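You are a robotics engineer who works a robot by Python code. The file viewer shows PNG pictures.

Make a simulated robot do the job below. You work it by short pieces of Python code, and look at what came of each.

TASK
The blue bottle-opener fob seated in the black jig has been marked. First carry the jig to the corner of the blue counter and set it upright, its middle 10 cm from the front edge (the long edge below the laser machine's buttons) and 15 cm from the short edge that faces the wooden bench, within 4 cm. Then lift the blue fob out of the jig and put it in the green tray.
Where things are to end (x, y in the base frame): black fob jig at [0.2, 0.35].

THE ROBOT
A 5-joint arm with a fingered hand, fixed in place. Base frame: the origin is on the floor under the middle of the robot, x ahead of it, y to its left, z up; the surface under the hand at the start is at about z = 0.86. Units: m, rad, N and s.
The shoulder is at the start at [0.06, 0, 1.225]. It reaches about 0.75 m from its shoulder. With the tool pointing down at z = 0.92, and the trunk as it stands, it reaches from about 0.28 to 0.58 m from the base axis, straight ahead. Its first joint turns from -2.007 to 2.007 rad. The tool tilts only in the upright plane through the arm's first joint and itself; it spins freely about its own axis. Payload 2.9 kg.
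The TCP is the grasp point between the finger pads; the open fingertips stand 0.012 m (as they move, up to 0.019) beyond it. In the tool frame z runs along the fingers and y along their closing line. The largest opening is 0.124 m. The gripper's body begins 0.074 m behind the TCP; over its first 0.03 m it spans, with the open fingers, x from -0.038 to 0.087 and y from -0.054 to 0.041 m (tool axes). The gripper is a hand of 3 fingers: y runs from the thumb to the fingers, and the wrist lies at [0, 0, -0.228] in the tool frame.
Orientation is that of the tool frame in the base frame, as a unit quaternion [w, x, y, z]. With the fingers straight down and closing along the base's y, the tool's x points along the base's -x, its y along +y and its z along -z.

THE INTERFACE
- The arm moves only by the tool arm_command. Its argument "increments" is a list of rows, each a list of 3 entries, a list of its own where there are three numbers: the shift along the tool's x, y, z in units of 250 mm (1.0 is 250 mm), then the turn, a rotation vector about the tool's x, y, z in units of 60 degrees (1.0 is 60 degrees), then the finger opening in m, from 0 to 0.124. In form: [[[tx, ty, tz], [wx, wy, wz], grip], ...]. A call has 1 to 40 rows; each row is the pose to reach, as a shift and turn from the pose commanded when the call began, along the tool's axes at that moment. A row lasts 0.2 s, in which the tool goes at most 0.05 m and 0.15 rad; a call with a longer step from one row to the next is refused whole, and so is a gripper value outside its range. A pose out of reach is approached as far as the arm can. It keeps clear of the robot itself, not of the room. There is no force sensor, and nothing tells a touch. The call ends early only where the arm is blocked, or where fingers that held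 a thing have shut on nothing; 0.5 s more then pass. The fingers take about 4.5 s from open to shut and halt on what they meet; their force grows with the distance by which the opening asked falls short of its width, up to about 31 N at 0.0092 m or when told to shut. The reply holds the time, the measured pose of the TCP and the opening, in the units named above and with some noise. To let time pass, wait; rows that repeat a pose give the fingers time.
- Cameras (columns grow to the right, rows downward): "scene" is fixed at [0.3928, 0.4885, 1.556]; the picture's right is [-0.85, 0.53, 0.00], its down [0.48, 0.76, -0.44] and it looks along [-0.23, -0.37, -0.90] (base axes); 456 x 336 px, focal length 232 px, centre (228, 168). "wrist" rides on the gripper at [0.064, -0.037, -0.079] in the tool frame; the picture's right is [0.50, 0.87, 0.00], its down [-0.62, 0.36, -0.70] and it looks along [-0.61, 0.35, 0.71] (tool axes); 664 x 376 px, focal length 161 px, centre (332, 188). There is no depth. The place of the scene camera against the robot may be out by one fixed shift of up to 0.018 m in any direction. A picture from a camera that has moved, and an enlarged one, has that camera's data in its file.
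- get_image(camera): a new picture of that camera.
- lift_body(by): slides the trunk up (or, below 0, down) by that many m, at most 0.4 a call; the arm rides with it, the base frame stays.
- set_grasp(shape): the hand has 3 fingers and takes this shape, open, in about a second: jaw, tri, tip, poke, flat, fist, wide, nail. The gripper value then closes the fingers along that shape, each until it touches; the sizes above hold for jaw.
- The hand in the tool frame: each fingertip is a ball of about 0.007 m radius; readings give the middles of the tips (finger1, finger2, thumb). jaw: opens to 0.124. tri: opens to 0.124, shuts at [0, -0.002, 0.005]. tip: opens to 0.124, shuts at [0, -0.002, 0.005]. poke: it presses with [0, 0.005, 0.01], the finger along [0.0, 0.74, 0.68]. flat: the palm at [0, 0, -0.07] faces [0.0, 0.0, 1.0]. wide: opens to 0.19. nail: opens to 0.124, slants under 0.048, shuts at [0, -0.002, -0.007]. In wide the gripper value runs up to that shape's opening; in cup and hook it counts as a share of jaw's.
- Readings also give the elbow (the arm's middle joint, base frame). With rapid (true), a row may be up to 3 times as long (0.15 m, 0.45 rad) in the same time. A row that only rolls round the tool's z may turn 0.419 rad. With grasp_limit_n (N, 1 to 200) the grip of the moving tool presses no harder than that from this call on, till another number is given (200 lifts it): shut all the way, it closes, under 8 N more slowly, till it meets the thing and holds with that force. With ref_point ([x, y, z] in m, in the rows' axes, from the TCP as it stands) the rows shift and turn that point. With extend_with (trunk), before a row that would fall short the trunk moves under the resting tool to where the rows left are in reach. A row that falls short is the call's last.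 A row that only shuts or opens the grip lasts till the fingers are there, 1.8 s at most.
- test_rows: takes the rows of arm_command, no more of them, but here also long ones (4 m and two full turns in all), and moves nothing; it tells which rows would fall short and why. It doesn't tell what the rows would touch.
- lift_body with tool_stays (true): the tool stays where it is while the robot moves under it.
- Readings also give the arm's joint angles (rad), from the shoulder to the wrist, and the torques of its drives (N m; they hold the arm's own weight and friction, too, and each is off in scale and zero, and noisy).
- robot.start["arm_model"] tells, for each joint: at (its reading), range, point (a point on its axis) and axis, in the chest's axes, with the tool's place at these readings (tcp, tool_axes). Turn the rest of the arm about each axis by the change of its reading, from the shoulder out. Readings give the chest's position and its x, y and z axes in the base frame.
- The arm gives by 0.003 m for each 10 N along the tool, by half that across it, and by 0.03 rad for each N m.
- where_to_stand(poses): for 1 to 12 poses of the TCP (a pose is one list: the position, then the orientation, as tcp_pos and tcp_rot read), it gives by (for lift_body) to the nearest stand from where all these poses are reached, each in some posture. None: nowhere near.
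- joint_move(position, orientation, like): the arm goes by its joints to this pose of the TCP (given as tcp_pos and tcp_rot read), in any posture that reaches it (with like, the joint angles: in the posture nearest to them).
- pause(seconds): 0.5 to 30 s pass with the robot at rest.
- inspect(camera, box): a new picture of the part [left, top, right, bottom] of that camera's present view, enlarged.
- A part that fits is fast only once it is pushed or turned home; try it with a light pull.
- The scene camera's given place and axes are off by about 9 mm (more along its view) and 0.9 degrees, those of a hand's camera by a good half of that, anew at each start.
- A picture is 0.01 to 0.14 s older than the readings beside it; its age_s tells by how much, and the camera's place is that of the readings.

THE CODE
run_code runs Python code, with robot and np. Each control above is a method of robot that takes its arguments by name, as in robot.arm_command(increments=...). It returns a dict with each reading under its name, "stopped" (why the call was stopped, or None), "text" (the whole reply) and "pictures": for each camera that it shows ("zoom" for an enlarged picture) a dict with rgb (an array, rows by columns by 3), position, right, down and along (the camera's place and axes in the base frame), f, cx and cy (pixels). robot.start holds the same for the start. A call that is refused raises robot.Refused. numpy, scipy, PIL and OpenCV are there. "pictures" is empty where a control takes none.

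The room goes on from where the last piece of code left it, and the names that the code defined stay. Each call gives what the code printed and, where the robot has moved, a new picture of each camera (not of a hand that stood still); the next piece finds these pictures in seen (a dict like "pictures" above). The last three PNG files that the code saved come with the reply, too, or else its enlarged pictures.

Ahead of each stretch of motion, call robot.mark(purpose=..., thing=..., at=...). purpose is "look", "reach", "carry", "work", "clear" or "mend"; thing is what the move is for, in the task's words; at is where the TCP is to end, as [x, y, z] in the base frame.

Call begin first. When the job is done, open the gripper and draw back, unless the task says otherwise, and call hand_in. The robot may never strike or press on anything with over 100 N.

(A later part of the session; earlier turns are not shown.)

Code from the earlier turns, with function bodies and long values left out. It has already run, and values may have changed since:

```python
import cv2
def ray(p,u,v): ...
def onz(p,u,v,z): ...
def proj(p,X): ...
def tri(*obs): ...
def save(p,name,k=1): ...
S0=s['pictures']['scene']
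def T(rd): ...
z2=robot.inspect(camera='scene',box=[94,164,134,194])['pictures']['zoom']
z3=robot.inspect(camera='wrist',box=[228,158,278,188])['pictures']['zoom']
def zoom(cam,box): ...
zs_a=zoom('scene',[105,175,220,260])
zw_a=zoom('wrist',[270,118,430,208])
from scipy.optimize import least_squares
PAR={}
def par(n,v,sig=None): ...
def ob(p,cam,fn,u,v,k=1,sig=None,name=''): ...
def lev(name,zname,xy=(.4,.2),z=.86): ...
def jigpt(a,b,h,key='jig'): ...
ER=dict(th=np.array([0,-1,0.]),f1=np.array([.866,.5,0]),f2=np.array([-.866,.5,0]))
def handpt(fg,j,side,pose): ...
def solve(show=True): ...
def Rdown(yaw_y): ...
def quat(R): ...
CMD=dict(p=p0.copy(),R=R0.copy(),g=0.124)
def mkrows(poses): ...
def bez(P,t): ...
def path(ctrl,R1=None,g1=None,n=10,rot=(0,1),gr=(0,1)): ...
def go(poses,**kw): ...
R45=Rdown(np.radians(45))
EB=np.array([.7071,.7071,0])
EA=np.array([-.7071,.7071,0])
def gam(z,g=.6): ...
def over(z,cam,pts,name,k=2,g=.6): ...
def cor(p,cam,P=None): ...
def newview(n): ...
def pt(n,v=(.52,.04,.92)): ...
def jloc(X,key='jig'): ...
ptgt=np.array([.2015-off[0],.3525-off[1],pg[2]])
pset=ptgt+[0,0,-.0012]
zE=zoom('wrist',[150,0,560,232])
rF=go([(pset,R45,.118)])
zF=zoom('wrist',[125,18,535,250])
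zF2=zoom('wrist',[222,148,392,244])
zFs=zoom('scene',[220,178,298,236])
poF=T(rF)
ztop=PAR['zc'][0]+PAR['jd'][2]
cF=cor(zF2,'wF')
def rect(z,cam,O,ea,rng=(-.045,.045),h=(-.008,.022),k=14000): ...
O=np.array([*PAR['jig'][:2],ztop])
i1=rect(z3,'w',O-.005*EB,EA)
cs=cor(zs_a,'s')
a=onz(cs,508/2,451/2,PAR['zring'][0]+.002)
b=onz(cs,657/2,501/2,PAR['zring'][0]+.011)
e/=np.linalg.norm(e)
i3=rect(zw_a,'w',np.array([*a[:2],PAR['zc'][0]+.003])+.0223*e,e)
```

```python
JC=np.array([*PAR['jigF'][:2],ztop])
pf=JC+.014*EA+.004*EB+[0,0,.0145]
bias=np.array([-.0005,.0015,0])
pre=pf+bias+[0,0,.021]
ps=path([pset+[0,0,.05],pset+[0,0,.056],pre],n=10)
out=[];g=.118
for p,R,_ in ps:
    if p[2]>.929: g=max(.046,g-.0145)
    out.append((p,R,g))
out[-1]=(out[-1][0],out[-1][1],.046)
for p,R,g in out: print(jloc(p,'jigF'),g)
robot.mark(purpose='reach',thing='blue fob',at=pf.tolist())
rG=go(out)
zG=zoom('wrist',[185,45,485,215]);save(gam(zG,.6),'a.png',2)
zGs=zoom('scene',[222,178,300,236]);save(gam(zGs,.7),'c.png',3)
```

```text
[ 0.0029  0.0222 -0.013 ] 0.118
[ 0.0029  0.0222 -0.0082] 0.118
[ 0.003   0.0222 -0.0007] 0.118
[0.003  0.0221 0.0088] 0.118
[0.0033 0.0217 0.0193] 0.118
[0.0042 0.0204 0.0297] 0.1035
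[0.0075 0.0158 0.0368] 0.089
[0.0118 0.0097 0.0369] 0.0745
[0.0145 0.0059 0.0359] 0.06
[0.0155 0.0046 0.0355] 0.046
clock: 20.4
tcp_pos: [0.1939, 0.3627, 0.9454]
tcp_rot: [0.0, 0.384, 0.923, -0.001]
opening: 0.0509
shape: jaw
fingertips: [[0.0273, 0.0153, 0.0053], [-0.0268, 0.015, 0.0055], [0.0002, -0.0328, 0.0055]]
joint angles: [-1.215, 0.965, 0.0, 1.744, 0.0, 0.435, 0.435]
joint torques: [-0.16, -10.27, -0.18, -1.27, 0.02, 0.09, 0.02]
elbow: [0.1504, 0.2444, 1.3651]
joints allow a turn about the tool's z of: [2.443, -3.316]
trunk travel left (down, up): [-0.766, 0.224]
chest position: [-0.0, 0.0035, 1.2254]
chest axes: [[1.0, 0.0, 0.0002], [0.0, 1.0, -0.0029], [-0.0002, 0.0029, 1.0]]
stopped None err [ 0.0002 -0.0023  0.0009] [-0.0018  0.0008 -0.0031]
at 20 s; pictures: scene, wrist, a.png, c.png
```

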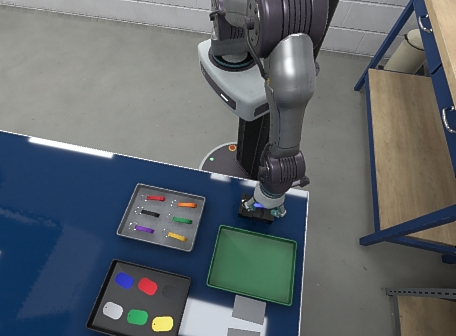

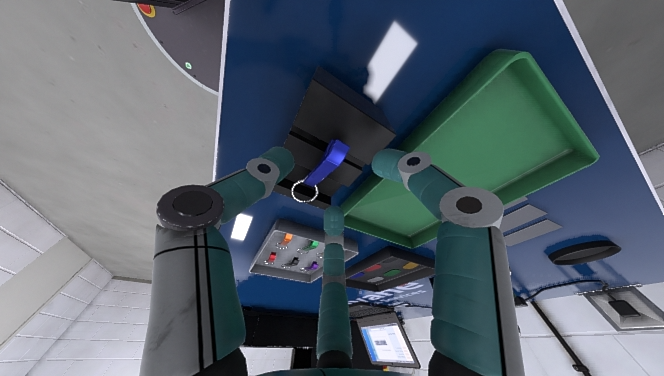

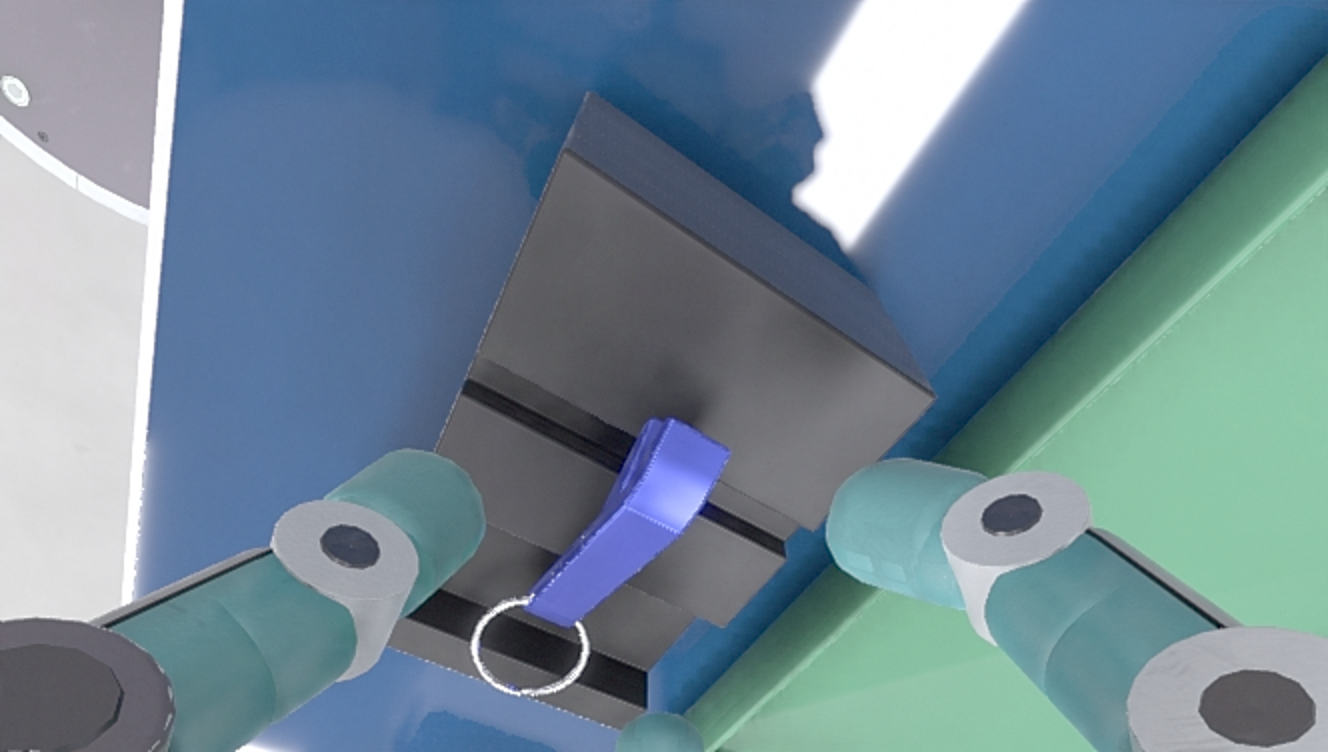

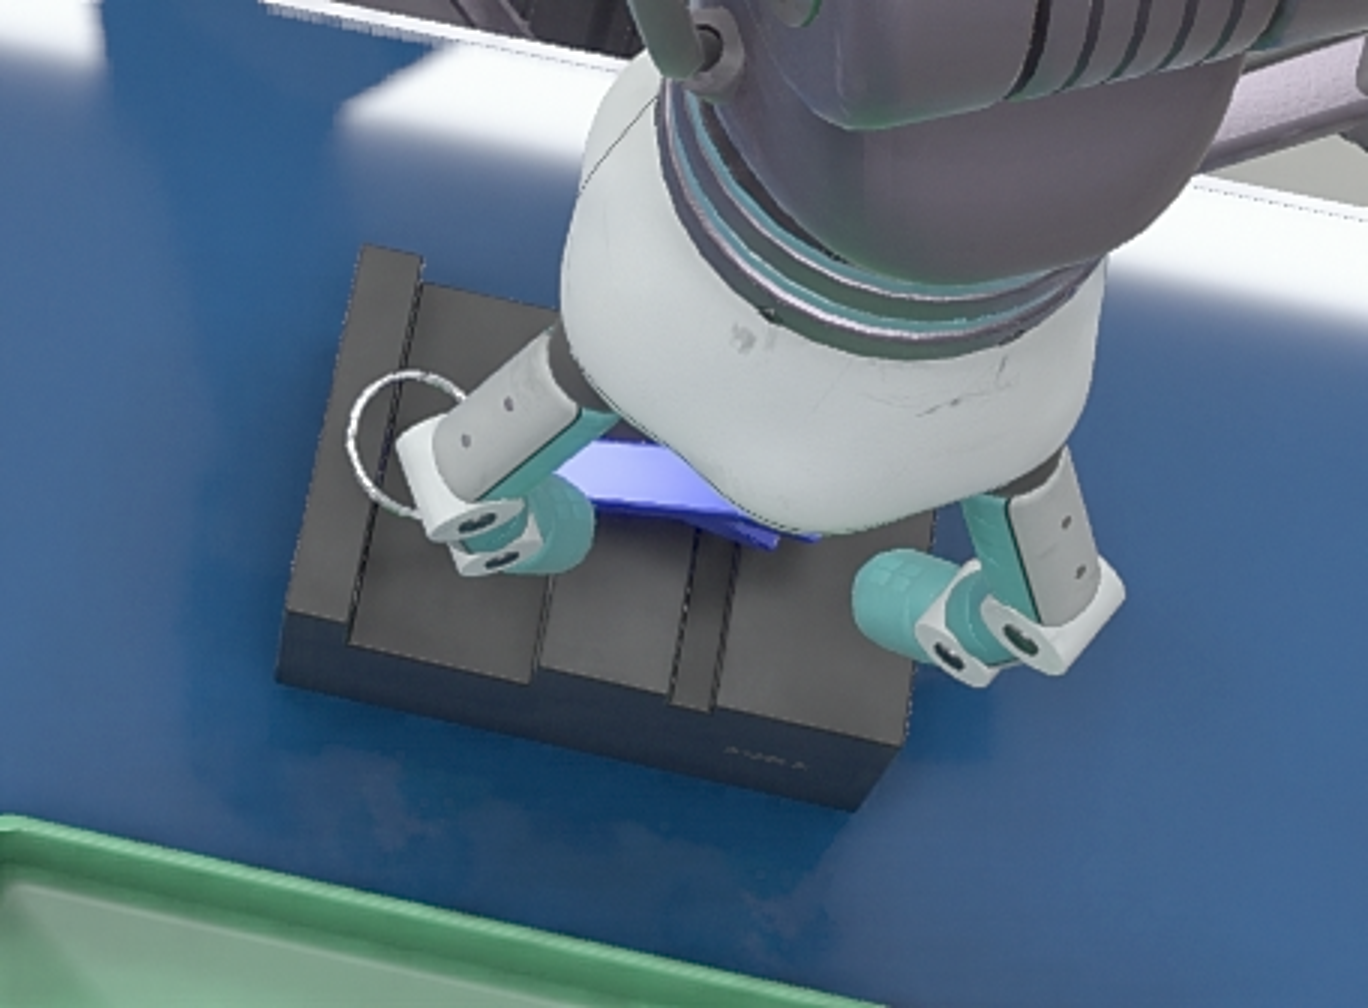

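```python
g=robot.get_image(camera='wrist');print(g['text'], [k for k in g])
newview('wG');poG=T(rG)
for k,uv in [((1,-1,1),(563,149)),((1,-1,0),(589,91)),((1,1,1),(937,397)),(('a4',-1,1),(476,353)),(('a4',1,1),(814,532)),(('a3',-1,'hM'),(460,393)),(('a3',1,'hM'),(786,560)),(('a2',1,'hM'),(723,629)),(('a1',1,'hL'),(648,709)),(('a1',1,'hP'),(647,671))]:
    ob(zG,'wG',jigpt(*k,key='jigF'),*uv,2,.4,name='G'+str(k))
for k,uv in [((-1,-1,'hL'),(363,243)),((-1,1,'hL'),(285,608)),((-1,1,0),(275,683)),((1,1,0),(855,813)),((1,1,1),(904,746)),(('a2',1,'hM'),(538,665)),(('a4',1,1),(718,704))]:
    ob(zGs,'s',jigpt(*k,key='jigF'),*uv,3,.2,name='Gs'+str(k))
par('J2G',PAR['J2']);par('J3G',PAR['J3'])
ob(zGs,'s',handpt('f2','J2G',-1,poG),477,521,3,name='Gf2J2');ob(zGs,'s',handpt('f2','J3G',-1,poG),502,560,3,name='Gf2J3')
ob(zGs,'s',handpt('f1','J2G',1,poG),1020,636,3,name='Gf1J2');ob(zGs,'s',handpt('f1','J3G',1,poG),949,656,3,name='Gf1J3')
ob(zG,'w',handpt('th','J3G',1,poG),350,545,2,1.5,name='GthJ3');ob(zG,'w',handpt('f1','J3G',-1,poG),1011,514,2,1,name='Gf1J3');ob(zG,'w',handpt('f1','J2G',-1,poG),1257,705,2,1,name='Gf1J2')
for n,a,b in [('ftF',(410,514),(525,607)),('ftB',(541,559),(570,628)),('fkF',(583,346),(624,508)),('fkB',(777,419),(679,535)),('fhF',(720,76),(669,418)),('fhB',(926,175),(731,451)),('fring',(433,599),(530,646))]:
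    f=pt(n+'2',JC);ob(zF2,'wF',f,*a,2,.4,name=n);ob(zG,'wG',f,*b,2,.4,name=n)
ob(zGs,'s',pt('fring2'),420,444,3,name='ring2')
solve(['wt','zc','jigF','jd','J2G','J3G'])
for n in ['ftF','ftB','fkF','fkB','fhF','fhB','fring']: print(n,jloc(PAR[n]),jloc(PAR[n+'2'],'jigF'))
print('hook',jloc(onz(cor(zGs,'s'),772/3,549/3,ztop+.002),'jigF'))
def balls(z,cam,cs,name,k=2,r=.007,g=.6):
    a=np.ascontiguousarray(cv2.resize(gam(z,g),None,fx=k,fy=k,interpolation=cv2.INTER_CUBIC));c=cor(z,cam)
    for X in cs:
        d=X-c['position'];d/=np.linalg.norm(d);e1=np.cross(d,[1,0,0]);e1/=np.linalg.norm(e1);e2=np.cross(d,e1)
        pts=np.array([proj(c,X+r*(np.cos(t)*e1+np.sin(t)*e2))*k for t in np.linspace(0,6.283,40)]).round().astype('int32')
        cv2.polylines(a,[pts],True,(255,0,0),1)
    save(a,name)
cs=[poG[0]+poG[1]@(ER[f]*.030+[0,0,.0052]) for f in ER]
balls(zG,'w',cs,'a.png');balls(zGs,'s',cs,'b.png',3)
```

```text
taken ['stopped', 'text', 'taken', 'pictures']
resid wF F(1, -1, 0) [-3.4328  0.1116]
resid w GthJ3 [-4.4639 -4.602 ]
cost 66.85542664688128 463
wt [-0.0012 -0.0014  0.0097] [0.0002 0.0014 0.0015]
zc [0.8635] [0.0021]
jigF [0.2015 0.3502 2.3473] [0.0002 0.0003 0.002 ]
jd [0.1011 0.065  0.0453] [0.0002 0.0001 0.0004]
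J2G [ 0.0504  0.0079 -0.039 ] [0.0003 0.0006 0.0022]
J3G [ 0.0433  0.0076 -0.0122] [0.0004 0.0008 0.0025]
ftF [-0.0222 -0.005   0.0002] [-0.0263 -0.0048 -0.0019]
ftB [-0.0221  0.0049  0.001 ] [-0.0275  0.0062 -0.0024]
fkF [ 0.0238 -0.0048  0.0165] [ 0.0164 -0.0045  0.0152]
fkB [0.0242 0.0047 0.0167] [0.0161 0.006  0.0148]
fhF [ 0.0374 -0.0054  0.011 ] [ 0.0307 -0.0047  0.0109]
fhB [0.0375 0.0052 0.0106] [0.0317 0.0051 0.0125]
fring [-0.0299 -0.0003  0.0005] [-0.0347  0.0001 -0.0003]
hook [0.0249 0.0059 0.0023]
at 20 s; pictures: a.png, b.png
```

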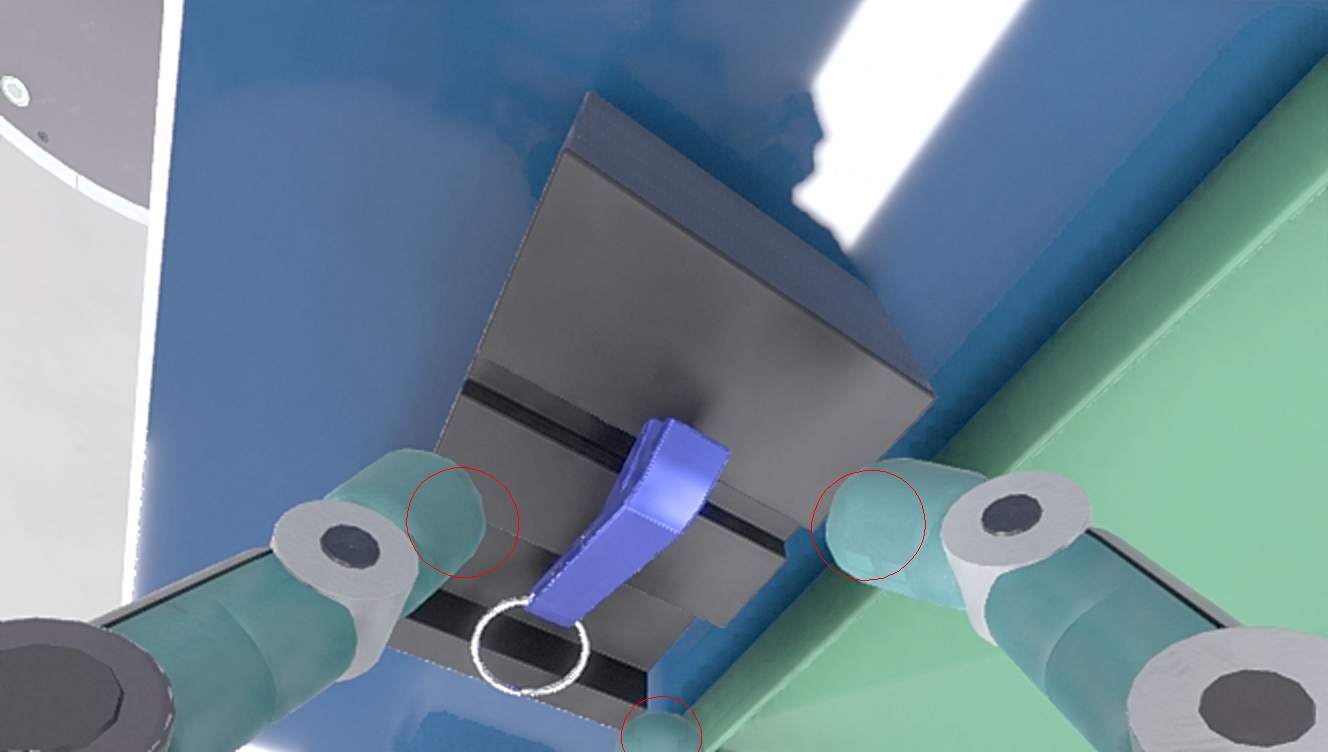

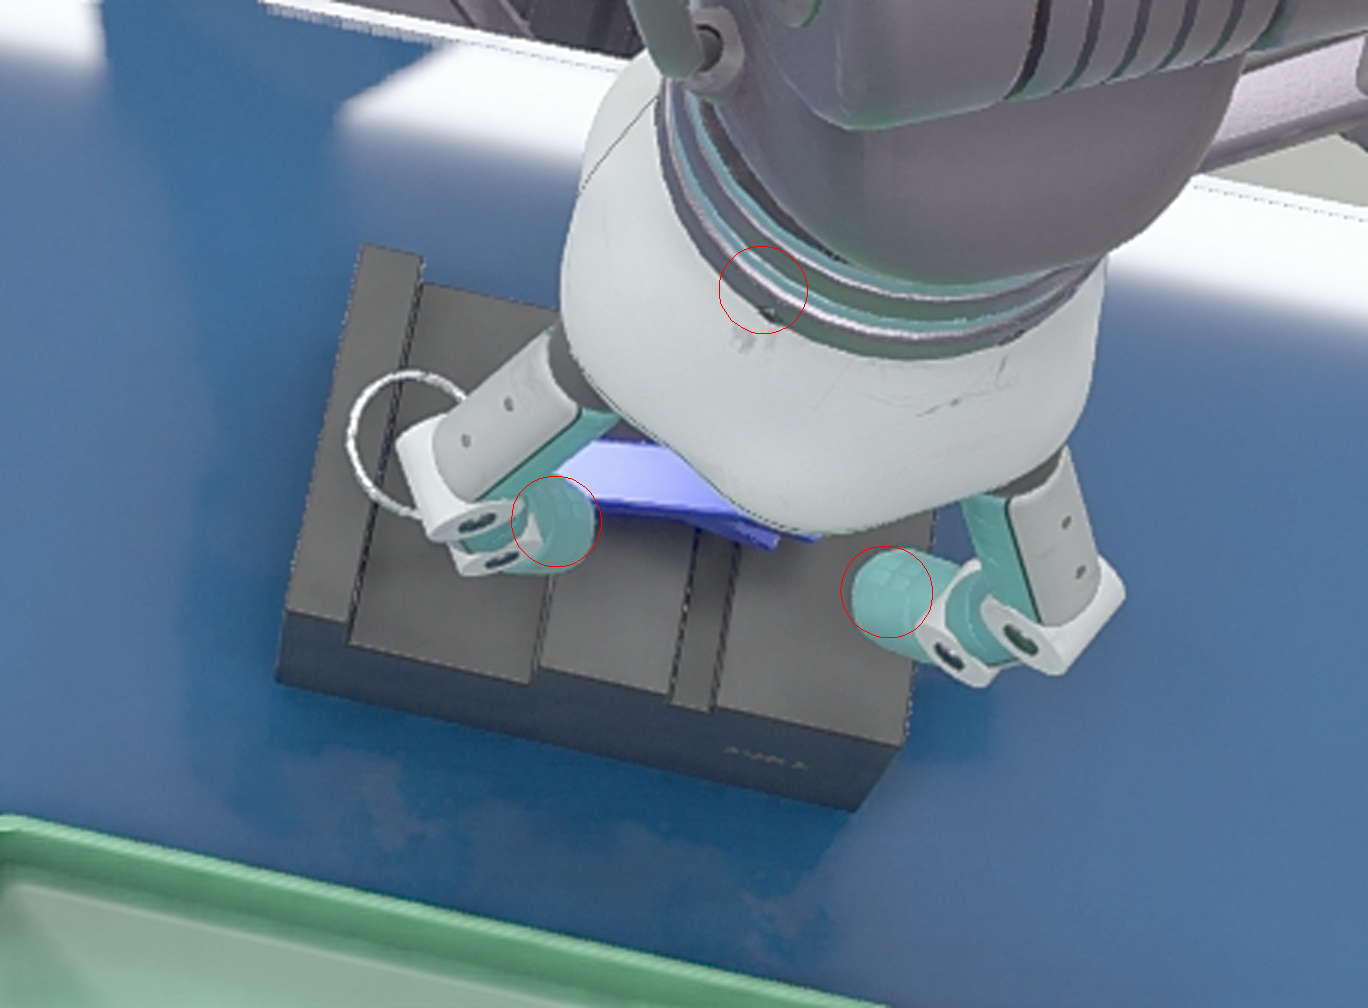

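```python
ztop=PAR['zc'][0]+PAR['jd'][2];JC=np.array([*PAR['jigF'][:2],ztop])
pf=JC+.008*EA+.0042*EB+[0,0,.0125]
bias=np.array([-.0004,.002,-.0003])
robot.mark(purpose='reach',thing='blue fob',at=pf.tolist())
rH=go(path([pf+bias+[0,0,.018],pf+bias],g1=.042,n=5))
poH=T(rH);print([jloc(poH[0]+poH[1]@t,'jigF') for t in rH['fingertips']])
zH=zoom('wrist',[215,105,455,241]);save(gam(zH,.6),'a.png',2)
zHs=zoom('scene',[222,178,300,236]);save(gam(zHs,.7),'c.png',3)
```

```text
clock: 21.7
tcp_pos: [0.1989, 0.3606, 0.922]
tcp_rot: [0.001, 0.384, 0.923, -0.002]
opening: 0.0417
shape: jaw
fingertips: [[0.0239, 0.0138, 0.0048], [-0.0236, 0.0147, 0.0045], [-0.0002, -0.0277, 0.0051]]
joint angles: [-1.199, 1.03, 0.0, 1.73, 0.0, 0.382, 0.419]
joint torques: [0.44, -9.89, -0.21, -1.36, 0.02, -0.08, -0.05]
elbow: [0.157, 0.2511, 1.348]
joints allow a turn about the tool's z of: [2.443, -3.316]
trunk travel left (down, up): [-0.766, 0.224]
chest position: [-0.0, 0.0036, 1.2254]
chest axes: [[1.0, 0.0, 0.0002], [0.0, 1.0, -0.0029], [-0.0002, 0.0029, 1.0]]
stopped None err [ 0.0005 -0.0002  0.0011] [-0.0045 -0.0003 -0.0031]
[array([0.0332, 0.0191, 0.0083]), array([-0.0143,  0.0203,  0.0088]), array([ 0.0089, -0.0223,  0.0082])]
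at 22 s; pictures: scene, wrist, a.png, c.png
```

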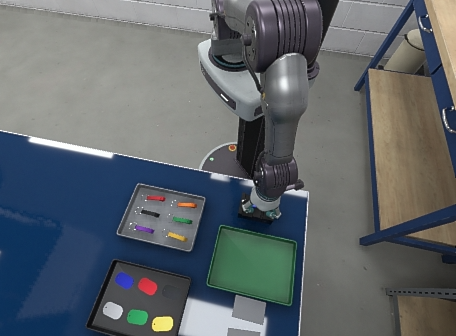

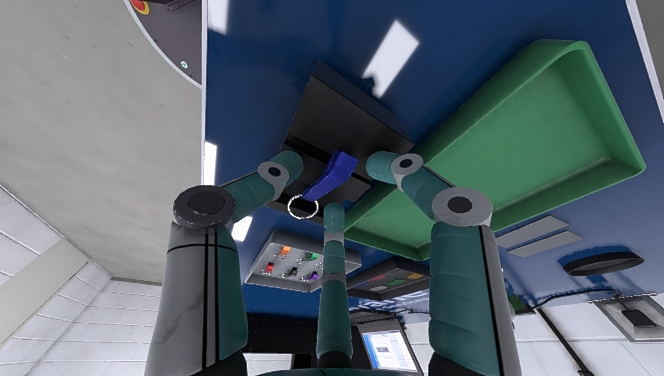

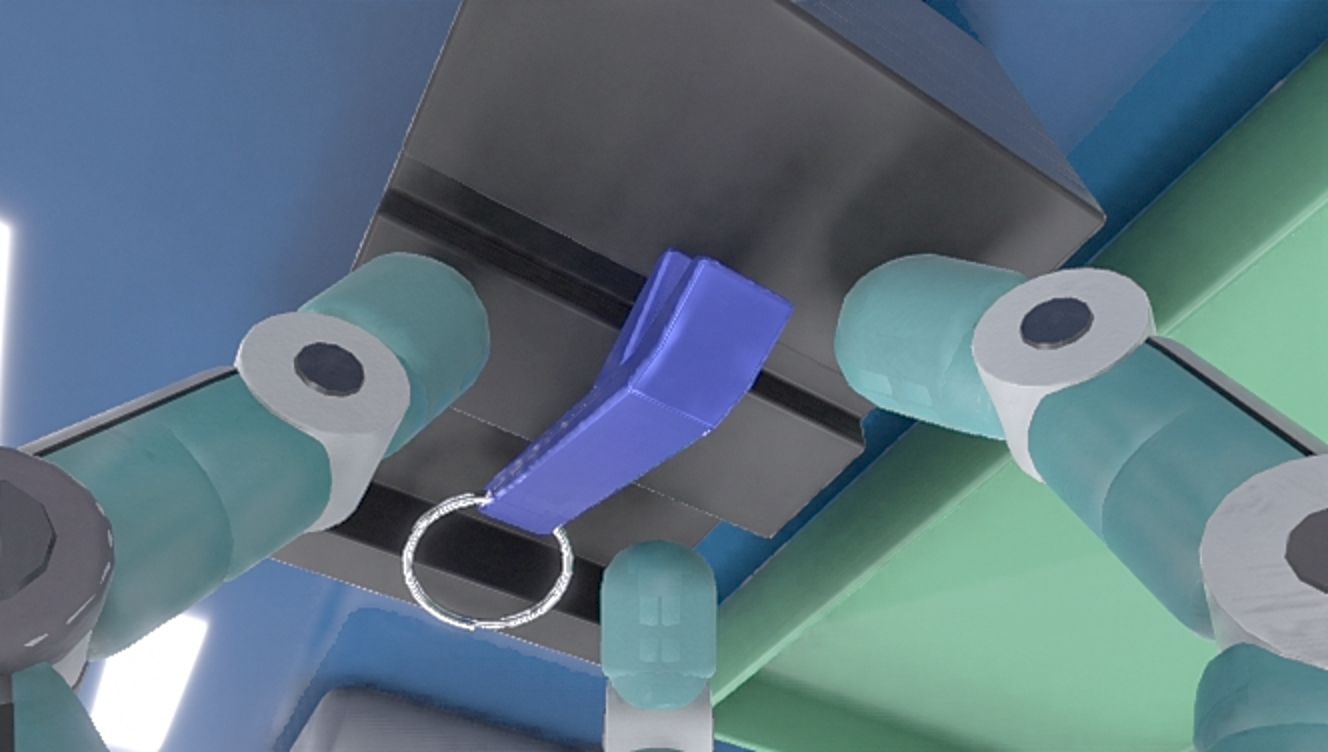

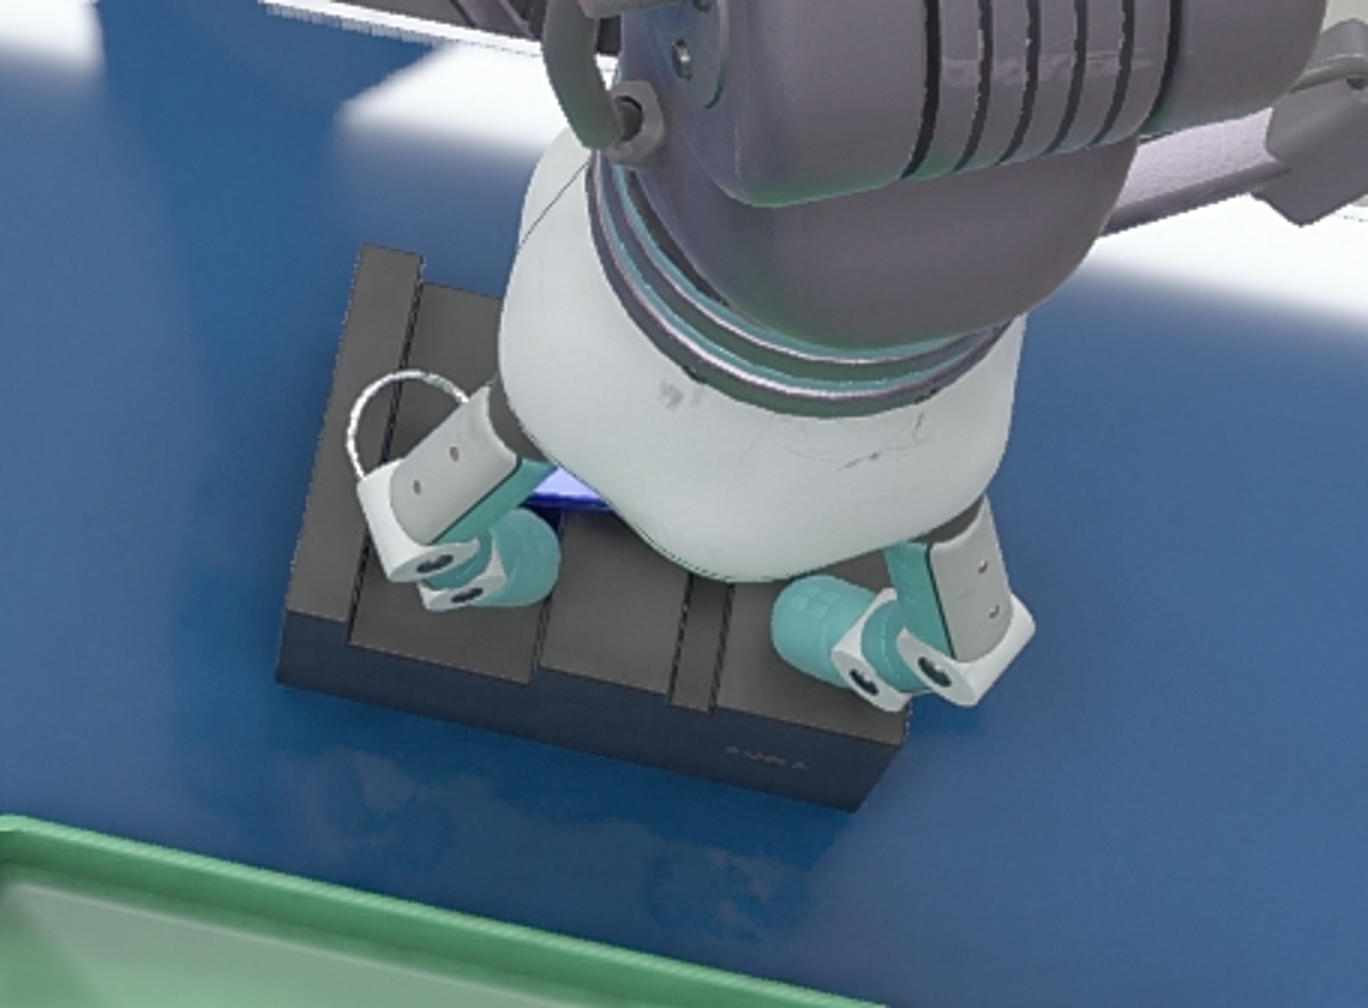

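```python
rI=go([(CMD['p'],R45,0.0)],grasp_limit_n=7)
poI=T(rI);print([jloc(poI[0]+poI[1]@t,'jigF') for t in rI['fingertips']])
zI=zoom('wrist',[215,105,455,241]);save(gam(zI,.6),'a.png',2)
```

```text
clock: 23.6
tcp_pos: [0.1973, 0.3601, 0.9218]
tcp_rot: [0.0, 0.384, 0.923, -0.002]
opening: 0.0105
shape: jaw
fingertips: [[0.0068, 0.0043, 0.0042], [-0.0058, 0.0039, 0.0034], [0.0003, -0.0152, 0.0062]]
joint angles: [-1.201, 1.031, 0.0, 1.73, 0.0, 0.38, 0.419]
joint torques: [0.21, -10.22, -0.22, -1.21, 0.04, 0.02, -0.01]
elbow: [0.157, 0.2511, 1.348]
joints allow a turn about the tool's z of: [2.443, -3.316]
trunk travel left (down, up): [-0.766, 0.224]
chest position: [-0.0, 0.0036, 1.2254]
chest axes: [[1.0, 0.0, 0.0002], [0.0, 1.0, -0.0029], [-0.0002, 0.0029, 1.0]]
stopped None err [-0.0011 -0.0007  0.0009] [-0.0037  0.0015 -0.0031]
[array([0.0168, 0.0082, 0.0088]), array([0.0042, 0.0079, 0.0097]), array([ 0.0102, -0.0113,  0.0069])]
at 24 s; pictures: scene, wrist, a.png
```

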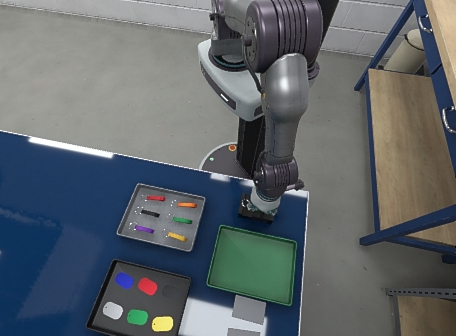

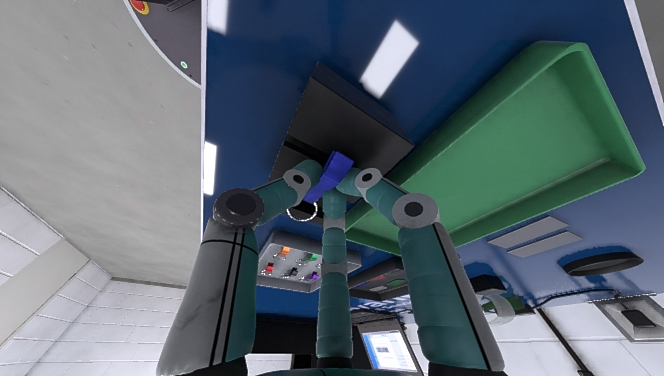

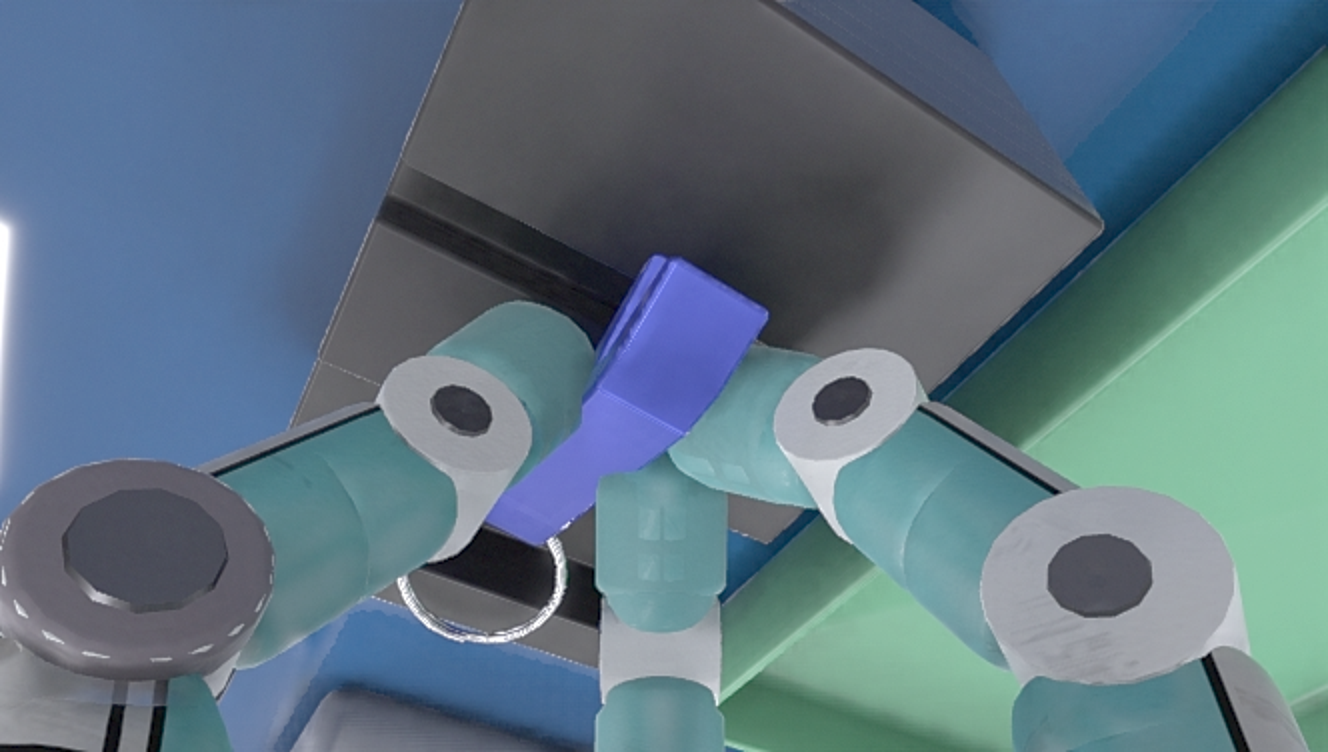

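```python
pt_=np.array([.279,.455,.8835])
robot.mark(purpose='carry',thing='blue fob',at=pt_.tolist())
rJ=go(path([CMD['p']+[0,0,.025]],n=5))
zJ=zoom('wrist',[215,105,455,241]);save(gam(zJ,.6),'a.png',2)
```

```text
clock: 25.0
tcp_pos: [0.1981, 0.3594, 0.946]
tcp_rot: [0.0, 0.384, 0.923, -0.001]
opening: 0.0101
shape: jaw
fingertips: [[0.0069, 0.0045, 0.0027], [-0.0058, 0.0039, 0.0034], [0.0003, -0.0152, 0.0062]]
joint angles: [-1.199, 0.955, 0.0, 1.763, 0.0, 0.424, 0.419]
joint torques: [-0.34, -10.15, -0.23, -1.59, 0.0, 0.08, 0.04]
elbow: [0.1552, 0.2417, 1.3693]
joints allow a turn about the tool's z of: [2.443, -3.316]
trunk travel left (down, up): [-0.766, 0.224]
chest position: [-0.0, 0.0035, 1.2254]
chest axes: [[1.0, 0.0, 0.0002], [0.0, 1.0, -0.0028], [-0.0002, 0.0028, 1.0]]
stopped None err [-0.0003 -0.0014  0.0001] [-0.0018  0.0008 -0.0031]
at 25 s; pictures: scene, wrist, a.png
```

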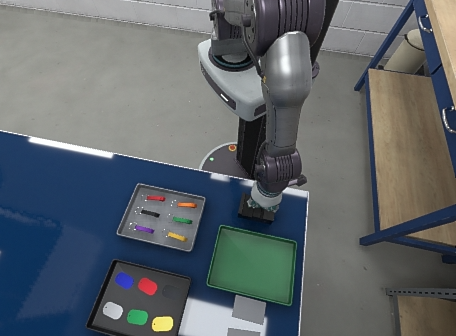

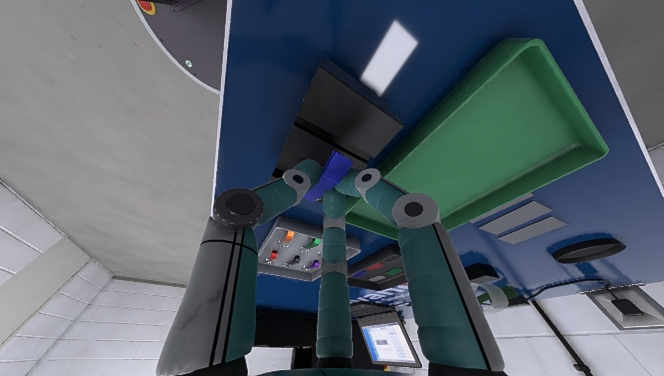

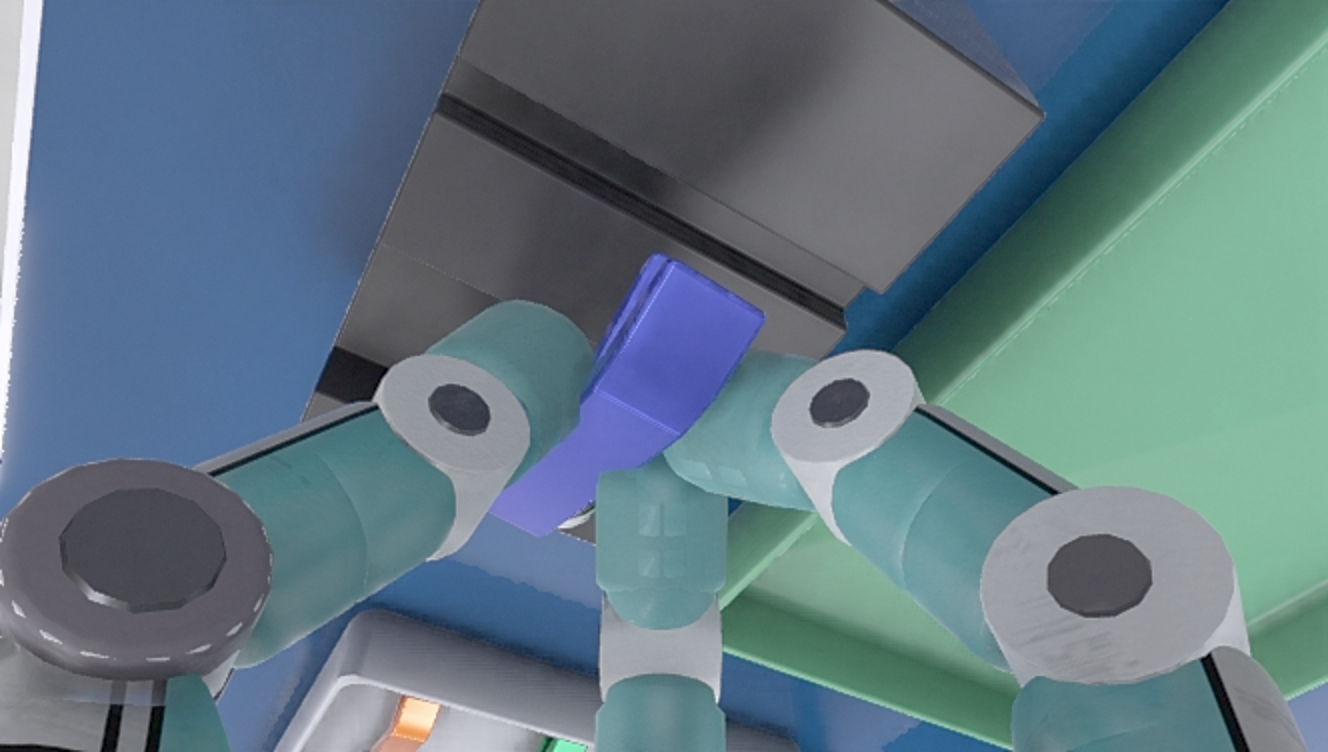

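```python
from scipy.interpolate import CubicSpline
def abz(a,b,z): return np.array([*(JC+a*EA+b*EB)[:2],z])
wp=[CMD['p'],abz(.006,.04,.953),abz(0,.085,.941),abz(.002,.113,.917),abz(.012,.121,.9055),abz(.026,.122,.9005),abz(.037,.122,.8925),abz(.041,.122,.8825)]
tt=[0,.7,1.25,1.8,2.2,2.6,3.05,3.8]
cs_=CubicSpline(tt,np.array(wp),bc_type='clamped')
ps=[(cs_(t),R45,0.0) for t in np.arange(1,20)*.2]
for p,_,_ in ps: print(jloc(p,'jigF')[:2],round(p[2],4))
t=robot.test_rows(increments=mkrows(ps))['text'];print(t)
if 'every row is in reach' in t:
    robot.mark(purpose='carry',thing='blue fob',at=wp[-1].tolist())
    rK=go(ps)
    zK=zoom('wrist',[215,105,455,241]);save(gam(zK,.9),'a.png',2)
    zKs=zoom('scene',[205,205,315,286]);save(gam(zKs,.9),'c.png',2)
```

```text
[0.0095 0.0088] 0.9474
[0.0087 0.0183] 0.9503
[0.0073 0.032 ] 0.9527
[0.0053 0.0483] 0.9525
[0.003  0.0653] 0.9491
[0.0011 0.0813] 0.9429
[0.0002 0.0948] 0.9347
[0.0007 0.1053] 0.9256
[0.003 0.113] 0.917
[0.0072 0.1181] 0.9102
[0.0131 0.1209] 0.9055
[0.0201 0.1218] 0.9028
[0.0271 0.1218] 0.9005
[0.0329 0.1217] 0.8974
[0.0372 0.1217] 0.8935
[0.04   0.1217] 0.8895
[0.0414 0.1216] 0.886
[0.042  0.1216] 0.8835
[0.0421 0.1216] 0.8825
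every row is in reach
fingertips at the last pose, as now bent (base frame): [[0.257, 0.471, 0.88], [0.266, 0.463, 0.879], [0.247, 0.453, 0.877]]
clock: 29.8
tcp_pos: [0.2584, 0.4635, 0.8835]
tcp_rot: [0.001, 0.385, 0.923, 0.002]
opening: 0.01
shape: jaw
fingertips: [[0.0058, 0.0032, 0.0032], [-0.0054, 0.0034, 0.0037], [0.0003, -0.0152, 0.0062]]
joint angles: [-1.164, 1.501, 0.0, 0.668, 0.0, 0.965, 0.382]
joint torques: [0.28, -12.28, -0.32, -1.96, 0.03, 0.01, -0.03]
elbow: [0.1777, 0.2741, 1.2145]
joints allow a turn about the tool's z of: [2.618, -3.316]
trunk travel left (down, up): [-0.766, 0.224]
chest position: [0.0002, 0.0039, 1.2254]
chest axes: [[1.0, 0.0, 0.0], [0.0, 1.0, -0.0032], [0.0, 0.0032, 1.0]]
stopped None err [-0.0004 -0.0019  0.001 ] [ 0.0029 -0.0034 -0.005 ]
at 30 s; pictures: scene, wrist, a.png, c.png
```

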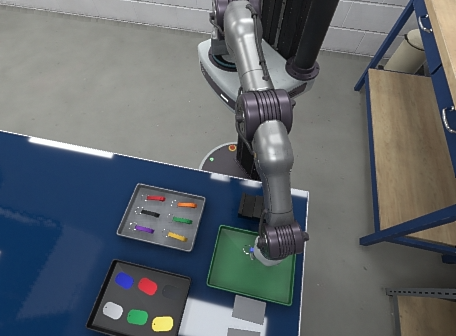

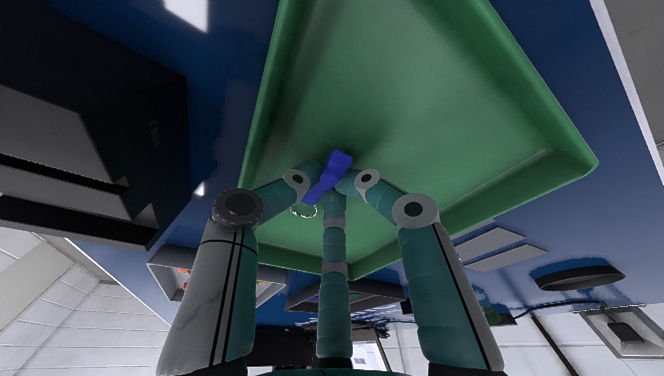

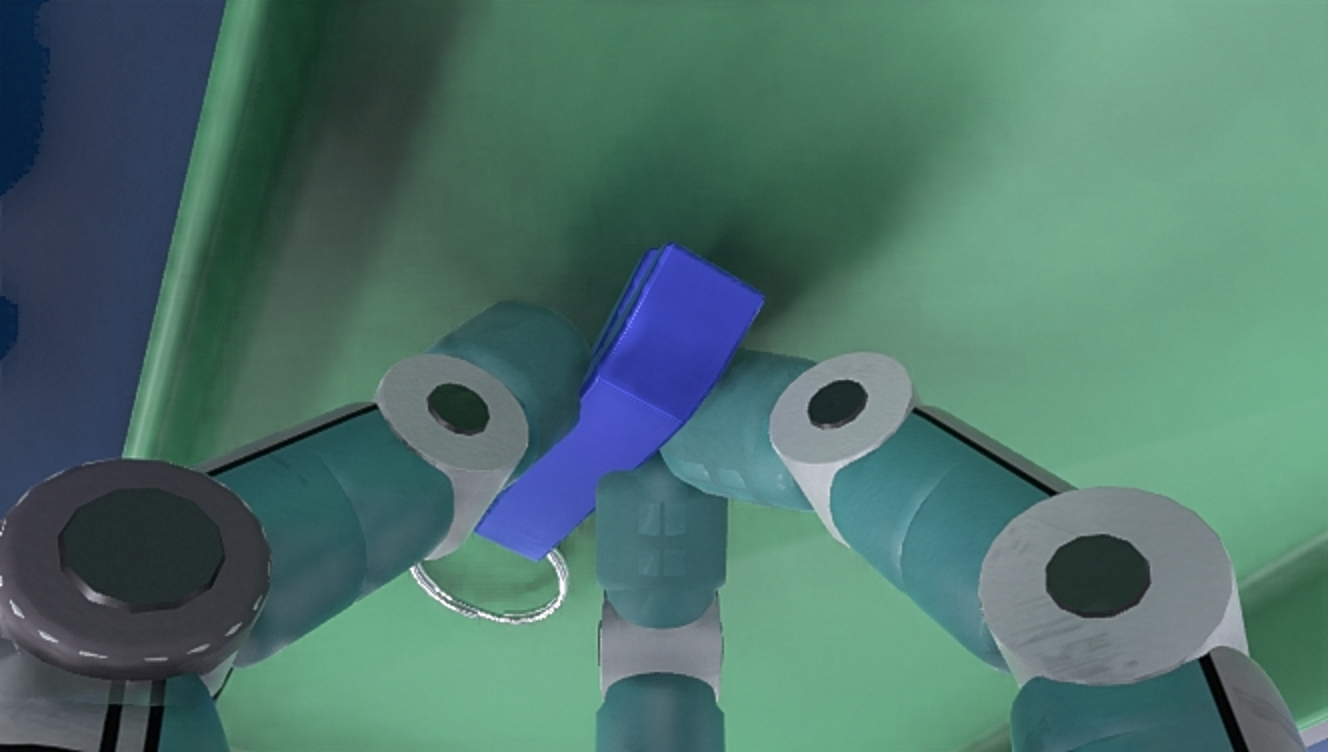

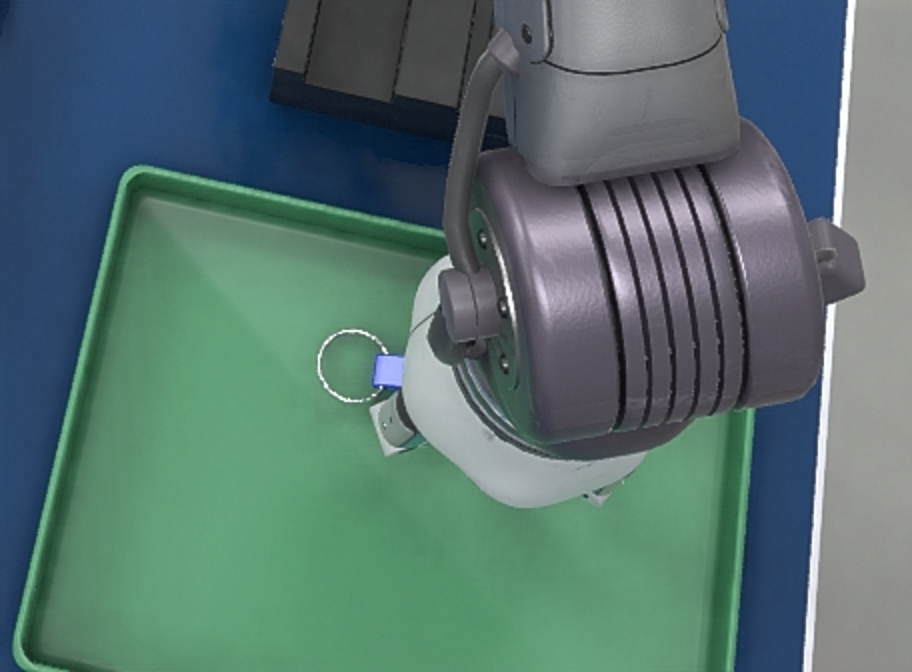

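```python
cw=cor(zK,'w');csn=cor(zKs,'s')
X,e=tri((cw,489/2,570/2),(csn,353/2,365/2));print(X,e)
# fit ring circle
pw=[(413,570),(428,590),(455,607),(490,618),(520,620),(548,612),(564,590),(565,572),(554,552)];psn=[(319,365),(329,340),(353,330),(378,340),(329,391),(353,401),(375,394)]
def rr(x):
    c=x[:3];n=np.cos(x[3])*np.array([0,0,1.])-np.sin(x[3])*EA;o=[]
    for cam,P in((cw,pw),(csn,psn)):
        for u,v in P:
            O,d=ray(cam,u/2,v/2);Q=O+d*((c-O)@n)/(d@n);o.append(np.linalg.norm(Q-c)-x[4])
    return o
f=least_squares(rr,[*X,.2,.0117],x_scale=[.001,.001,.001,.1,.001]);x=f.x;print(x,np.abs(f.fun).max(),'low end',x[2]-x[4]*np.sin(x[3]),'hinge',x[2]+x[4]*np.sin(x[3]))
```

```text
[0.2877 0.4285 0.8703] [8.529346389726831e-05, 8.529346389719366e-05]
[0.2878 0.429  0.8714 0.0596 0.0116] 0.0006941555892598442 low end 0.8707495173860049 hinge 0.8721247212983074
at 30 s; pictures: none, as the robot has not moved
```

```python
pend=np.array([.29,.36,1.03])
robot.mark(purpose='clear',thing='blue fob',at=pend.tolist())
pl=CMD['p']+[0,0,-.001]
up=path([pl+[0,0,.09],pl+[0,0,.135],pend],g1=.124,n=10)
up=[(p,R,float(np.interp(p[2],[.935,1.025],[.04,.124]))) for p,R,_ in up]
rL=go([(pl,R45,0.0),(pl,R45,.04)]+up)
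zL=zoom('scene',[190,175,340,315]);save(gam(zL,.85),'a.png',3)
```

```text
clock: 33.9
tcp_pos: [0.2897, 0.3582, 1.0309]
tcp_rot: [0.001, 0.385, 0.923, 0.002]
opening: 0.1235
shape: jaw
fingertips: [[0.0582, 0.0337, 0.0051], [-0.0585, 0.0339, 0.0048], [-0.0001, -0.0689, 0.0051]]
joint angles: [-0.997, 0.833, 0.0, 1.536, 0.0, 0.766, 0.215]
joint torques: [0.2, -9.73, -0.28, -2.19, 0.0, 0.05, 0.0]
elbow: [0.1898, 0.203, 1.401]
joints allow a turn about the tool's z of: [2.793, -3.142]
trunk travel left (down, up): [-0.766, 0.224]
chest position: [0.0004, 0.0033, 1.2254]
chest axes: [[1.0, 0.0, -0.0001], [0.0, 1.0, -0.0027], [0.0001, 0.0027, 1.0]]
stopped None err [-0.0003 -0.0018  0.0009] [ 0.0029 -0.0034 -0.005 ]
at 34 s; pictures: scene, wrist, a.png
```

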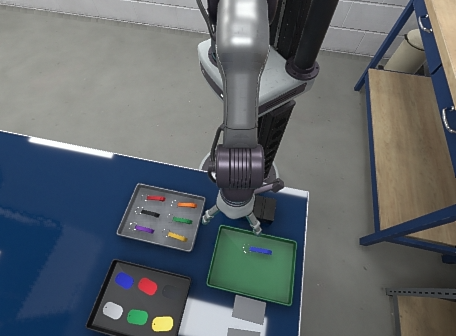

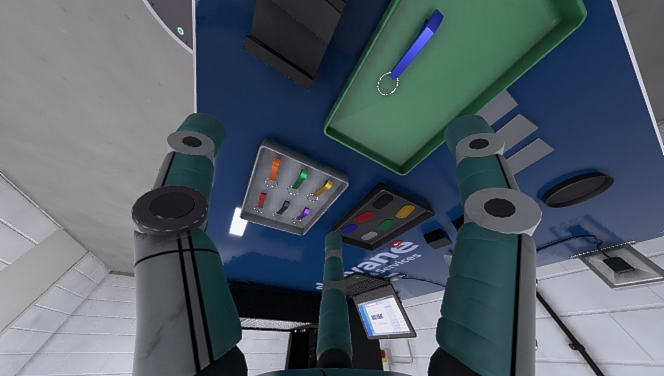

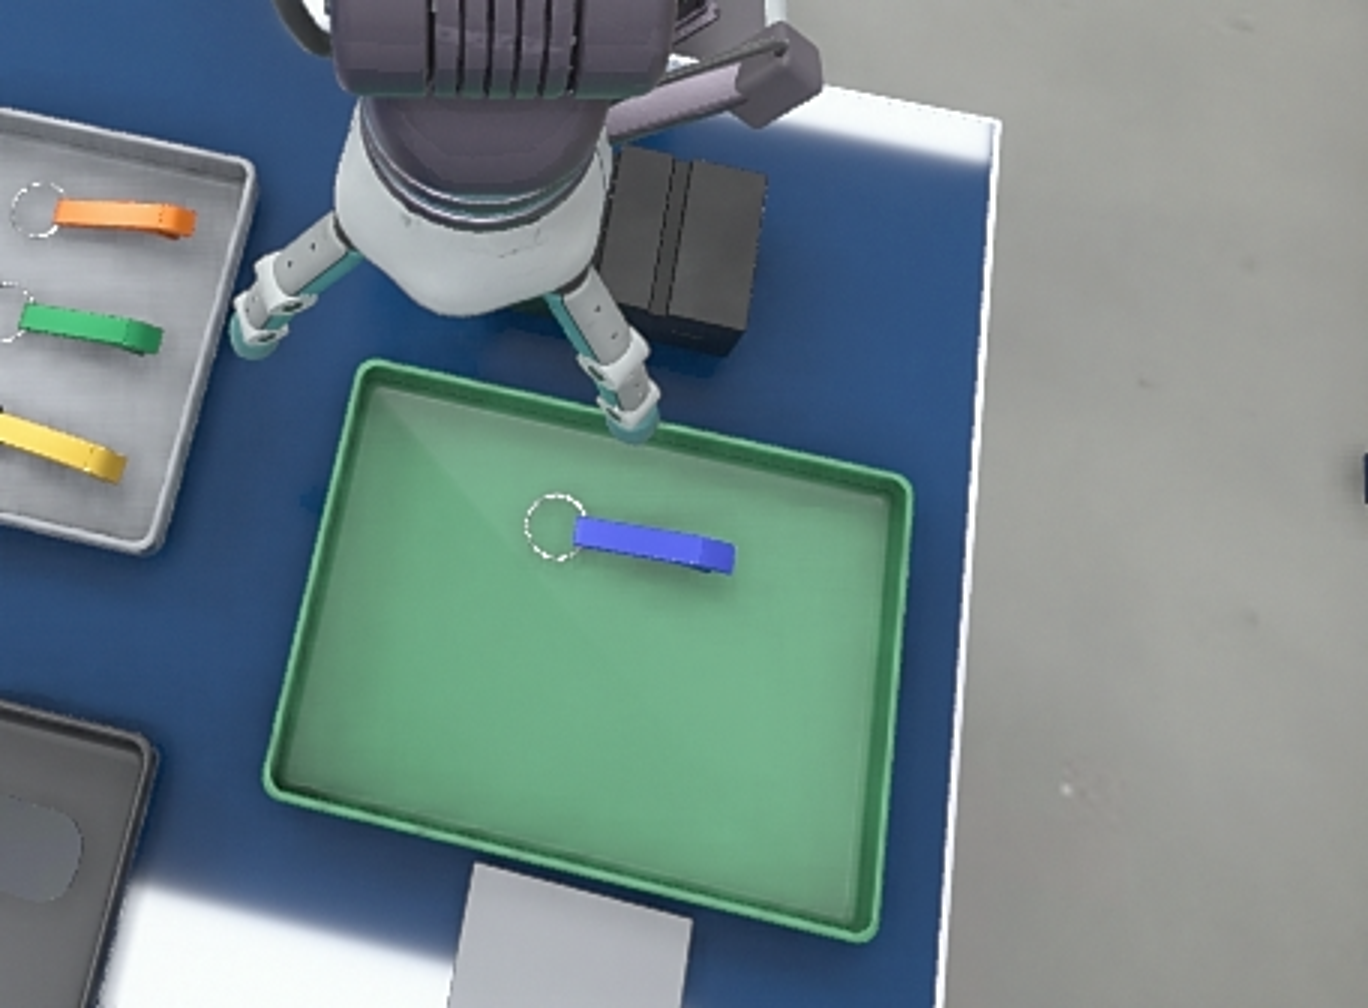

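```python
cL=cor(zL,'s');zc=PAR['zc'][0]
a=onz(cL,768/3,173/3,ztop);b=onz(cL,746/3,331/3,ztop);mid=(a+b)/2-PAR['jd'][0]/2*EA
c=onz(cL,1001/3,120/3,zc);sh=onz(cL,943/3,1007/3,zc);e=onz(cor(S0,'s'),0,130,zc)
ea=(e-c)/np.linalg.norm(e-c);eb=(sh-c)/np.linalg.norm(sh-c)
print('jig middle',mid,'from front edge',(mid-c)@eb,'from short edge',(mid-c)@ea)
print('tray corners',onz(cL,366/3,366/3,.8874),PAR['t1'],onz(cL,871/3,935/3,.8874),PAR['t3'])
save(np.hstack([S0['rgb'],seen['scene']['rgb']]),'a.png',1.5)
```

```text
jig middle [0.2018 0.3503 0.9087] from front edge 0.09659237716046962 from short edge 0.15399824310932111
tray corners [0.3183 0.3368 0.8874] [0.3182 0.3364] [0.2749 0.5956 0.8874] [0.2749 0.5954]
at 34 s; pictures: a.png
```

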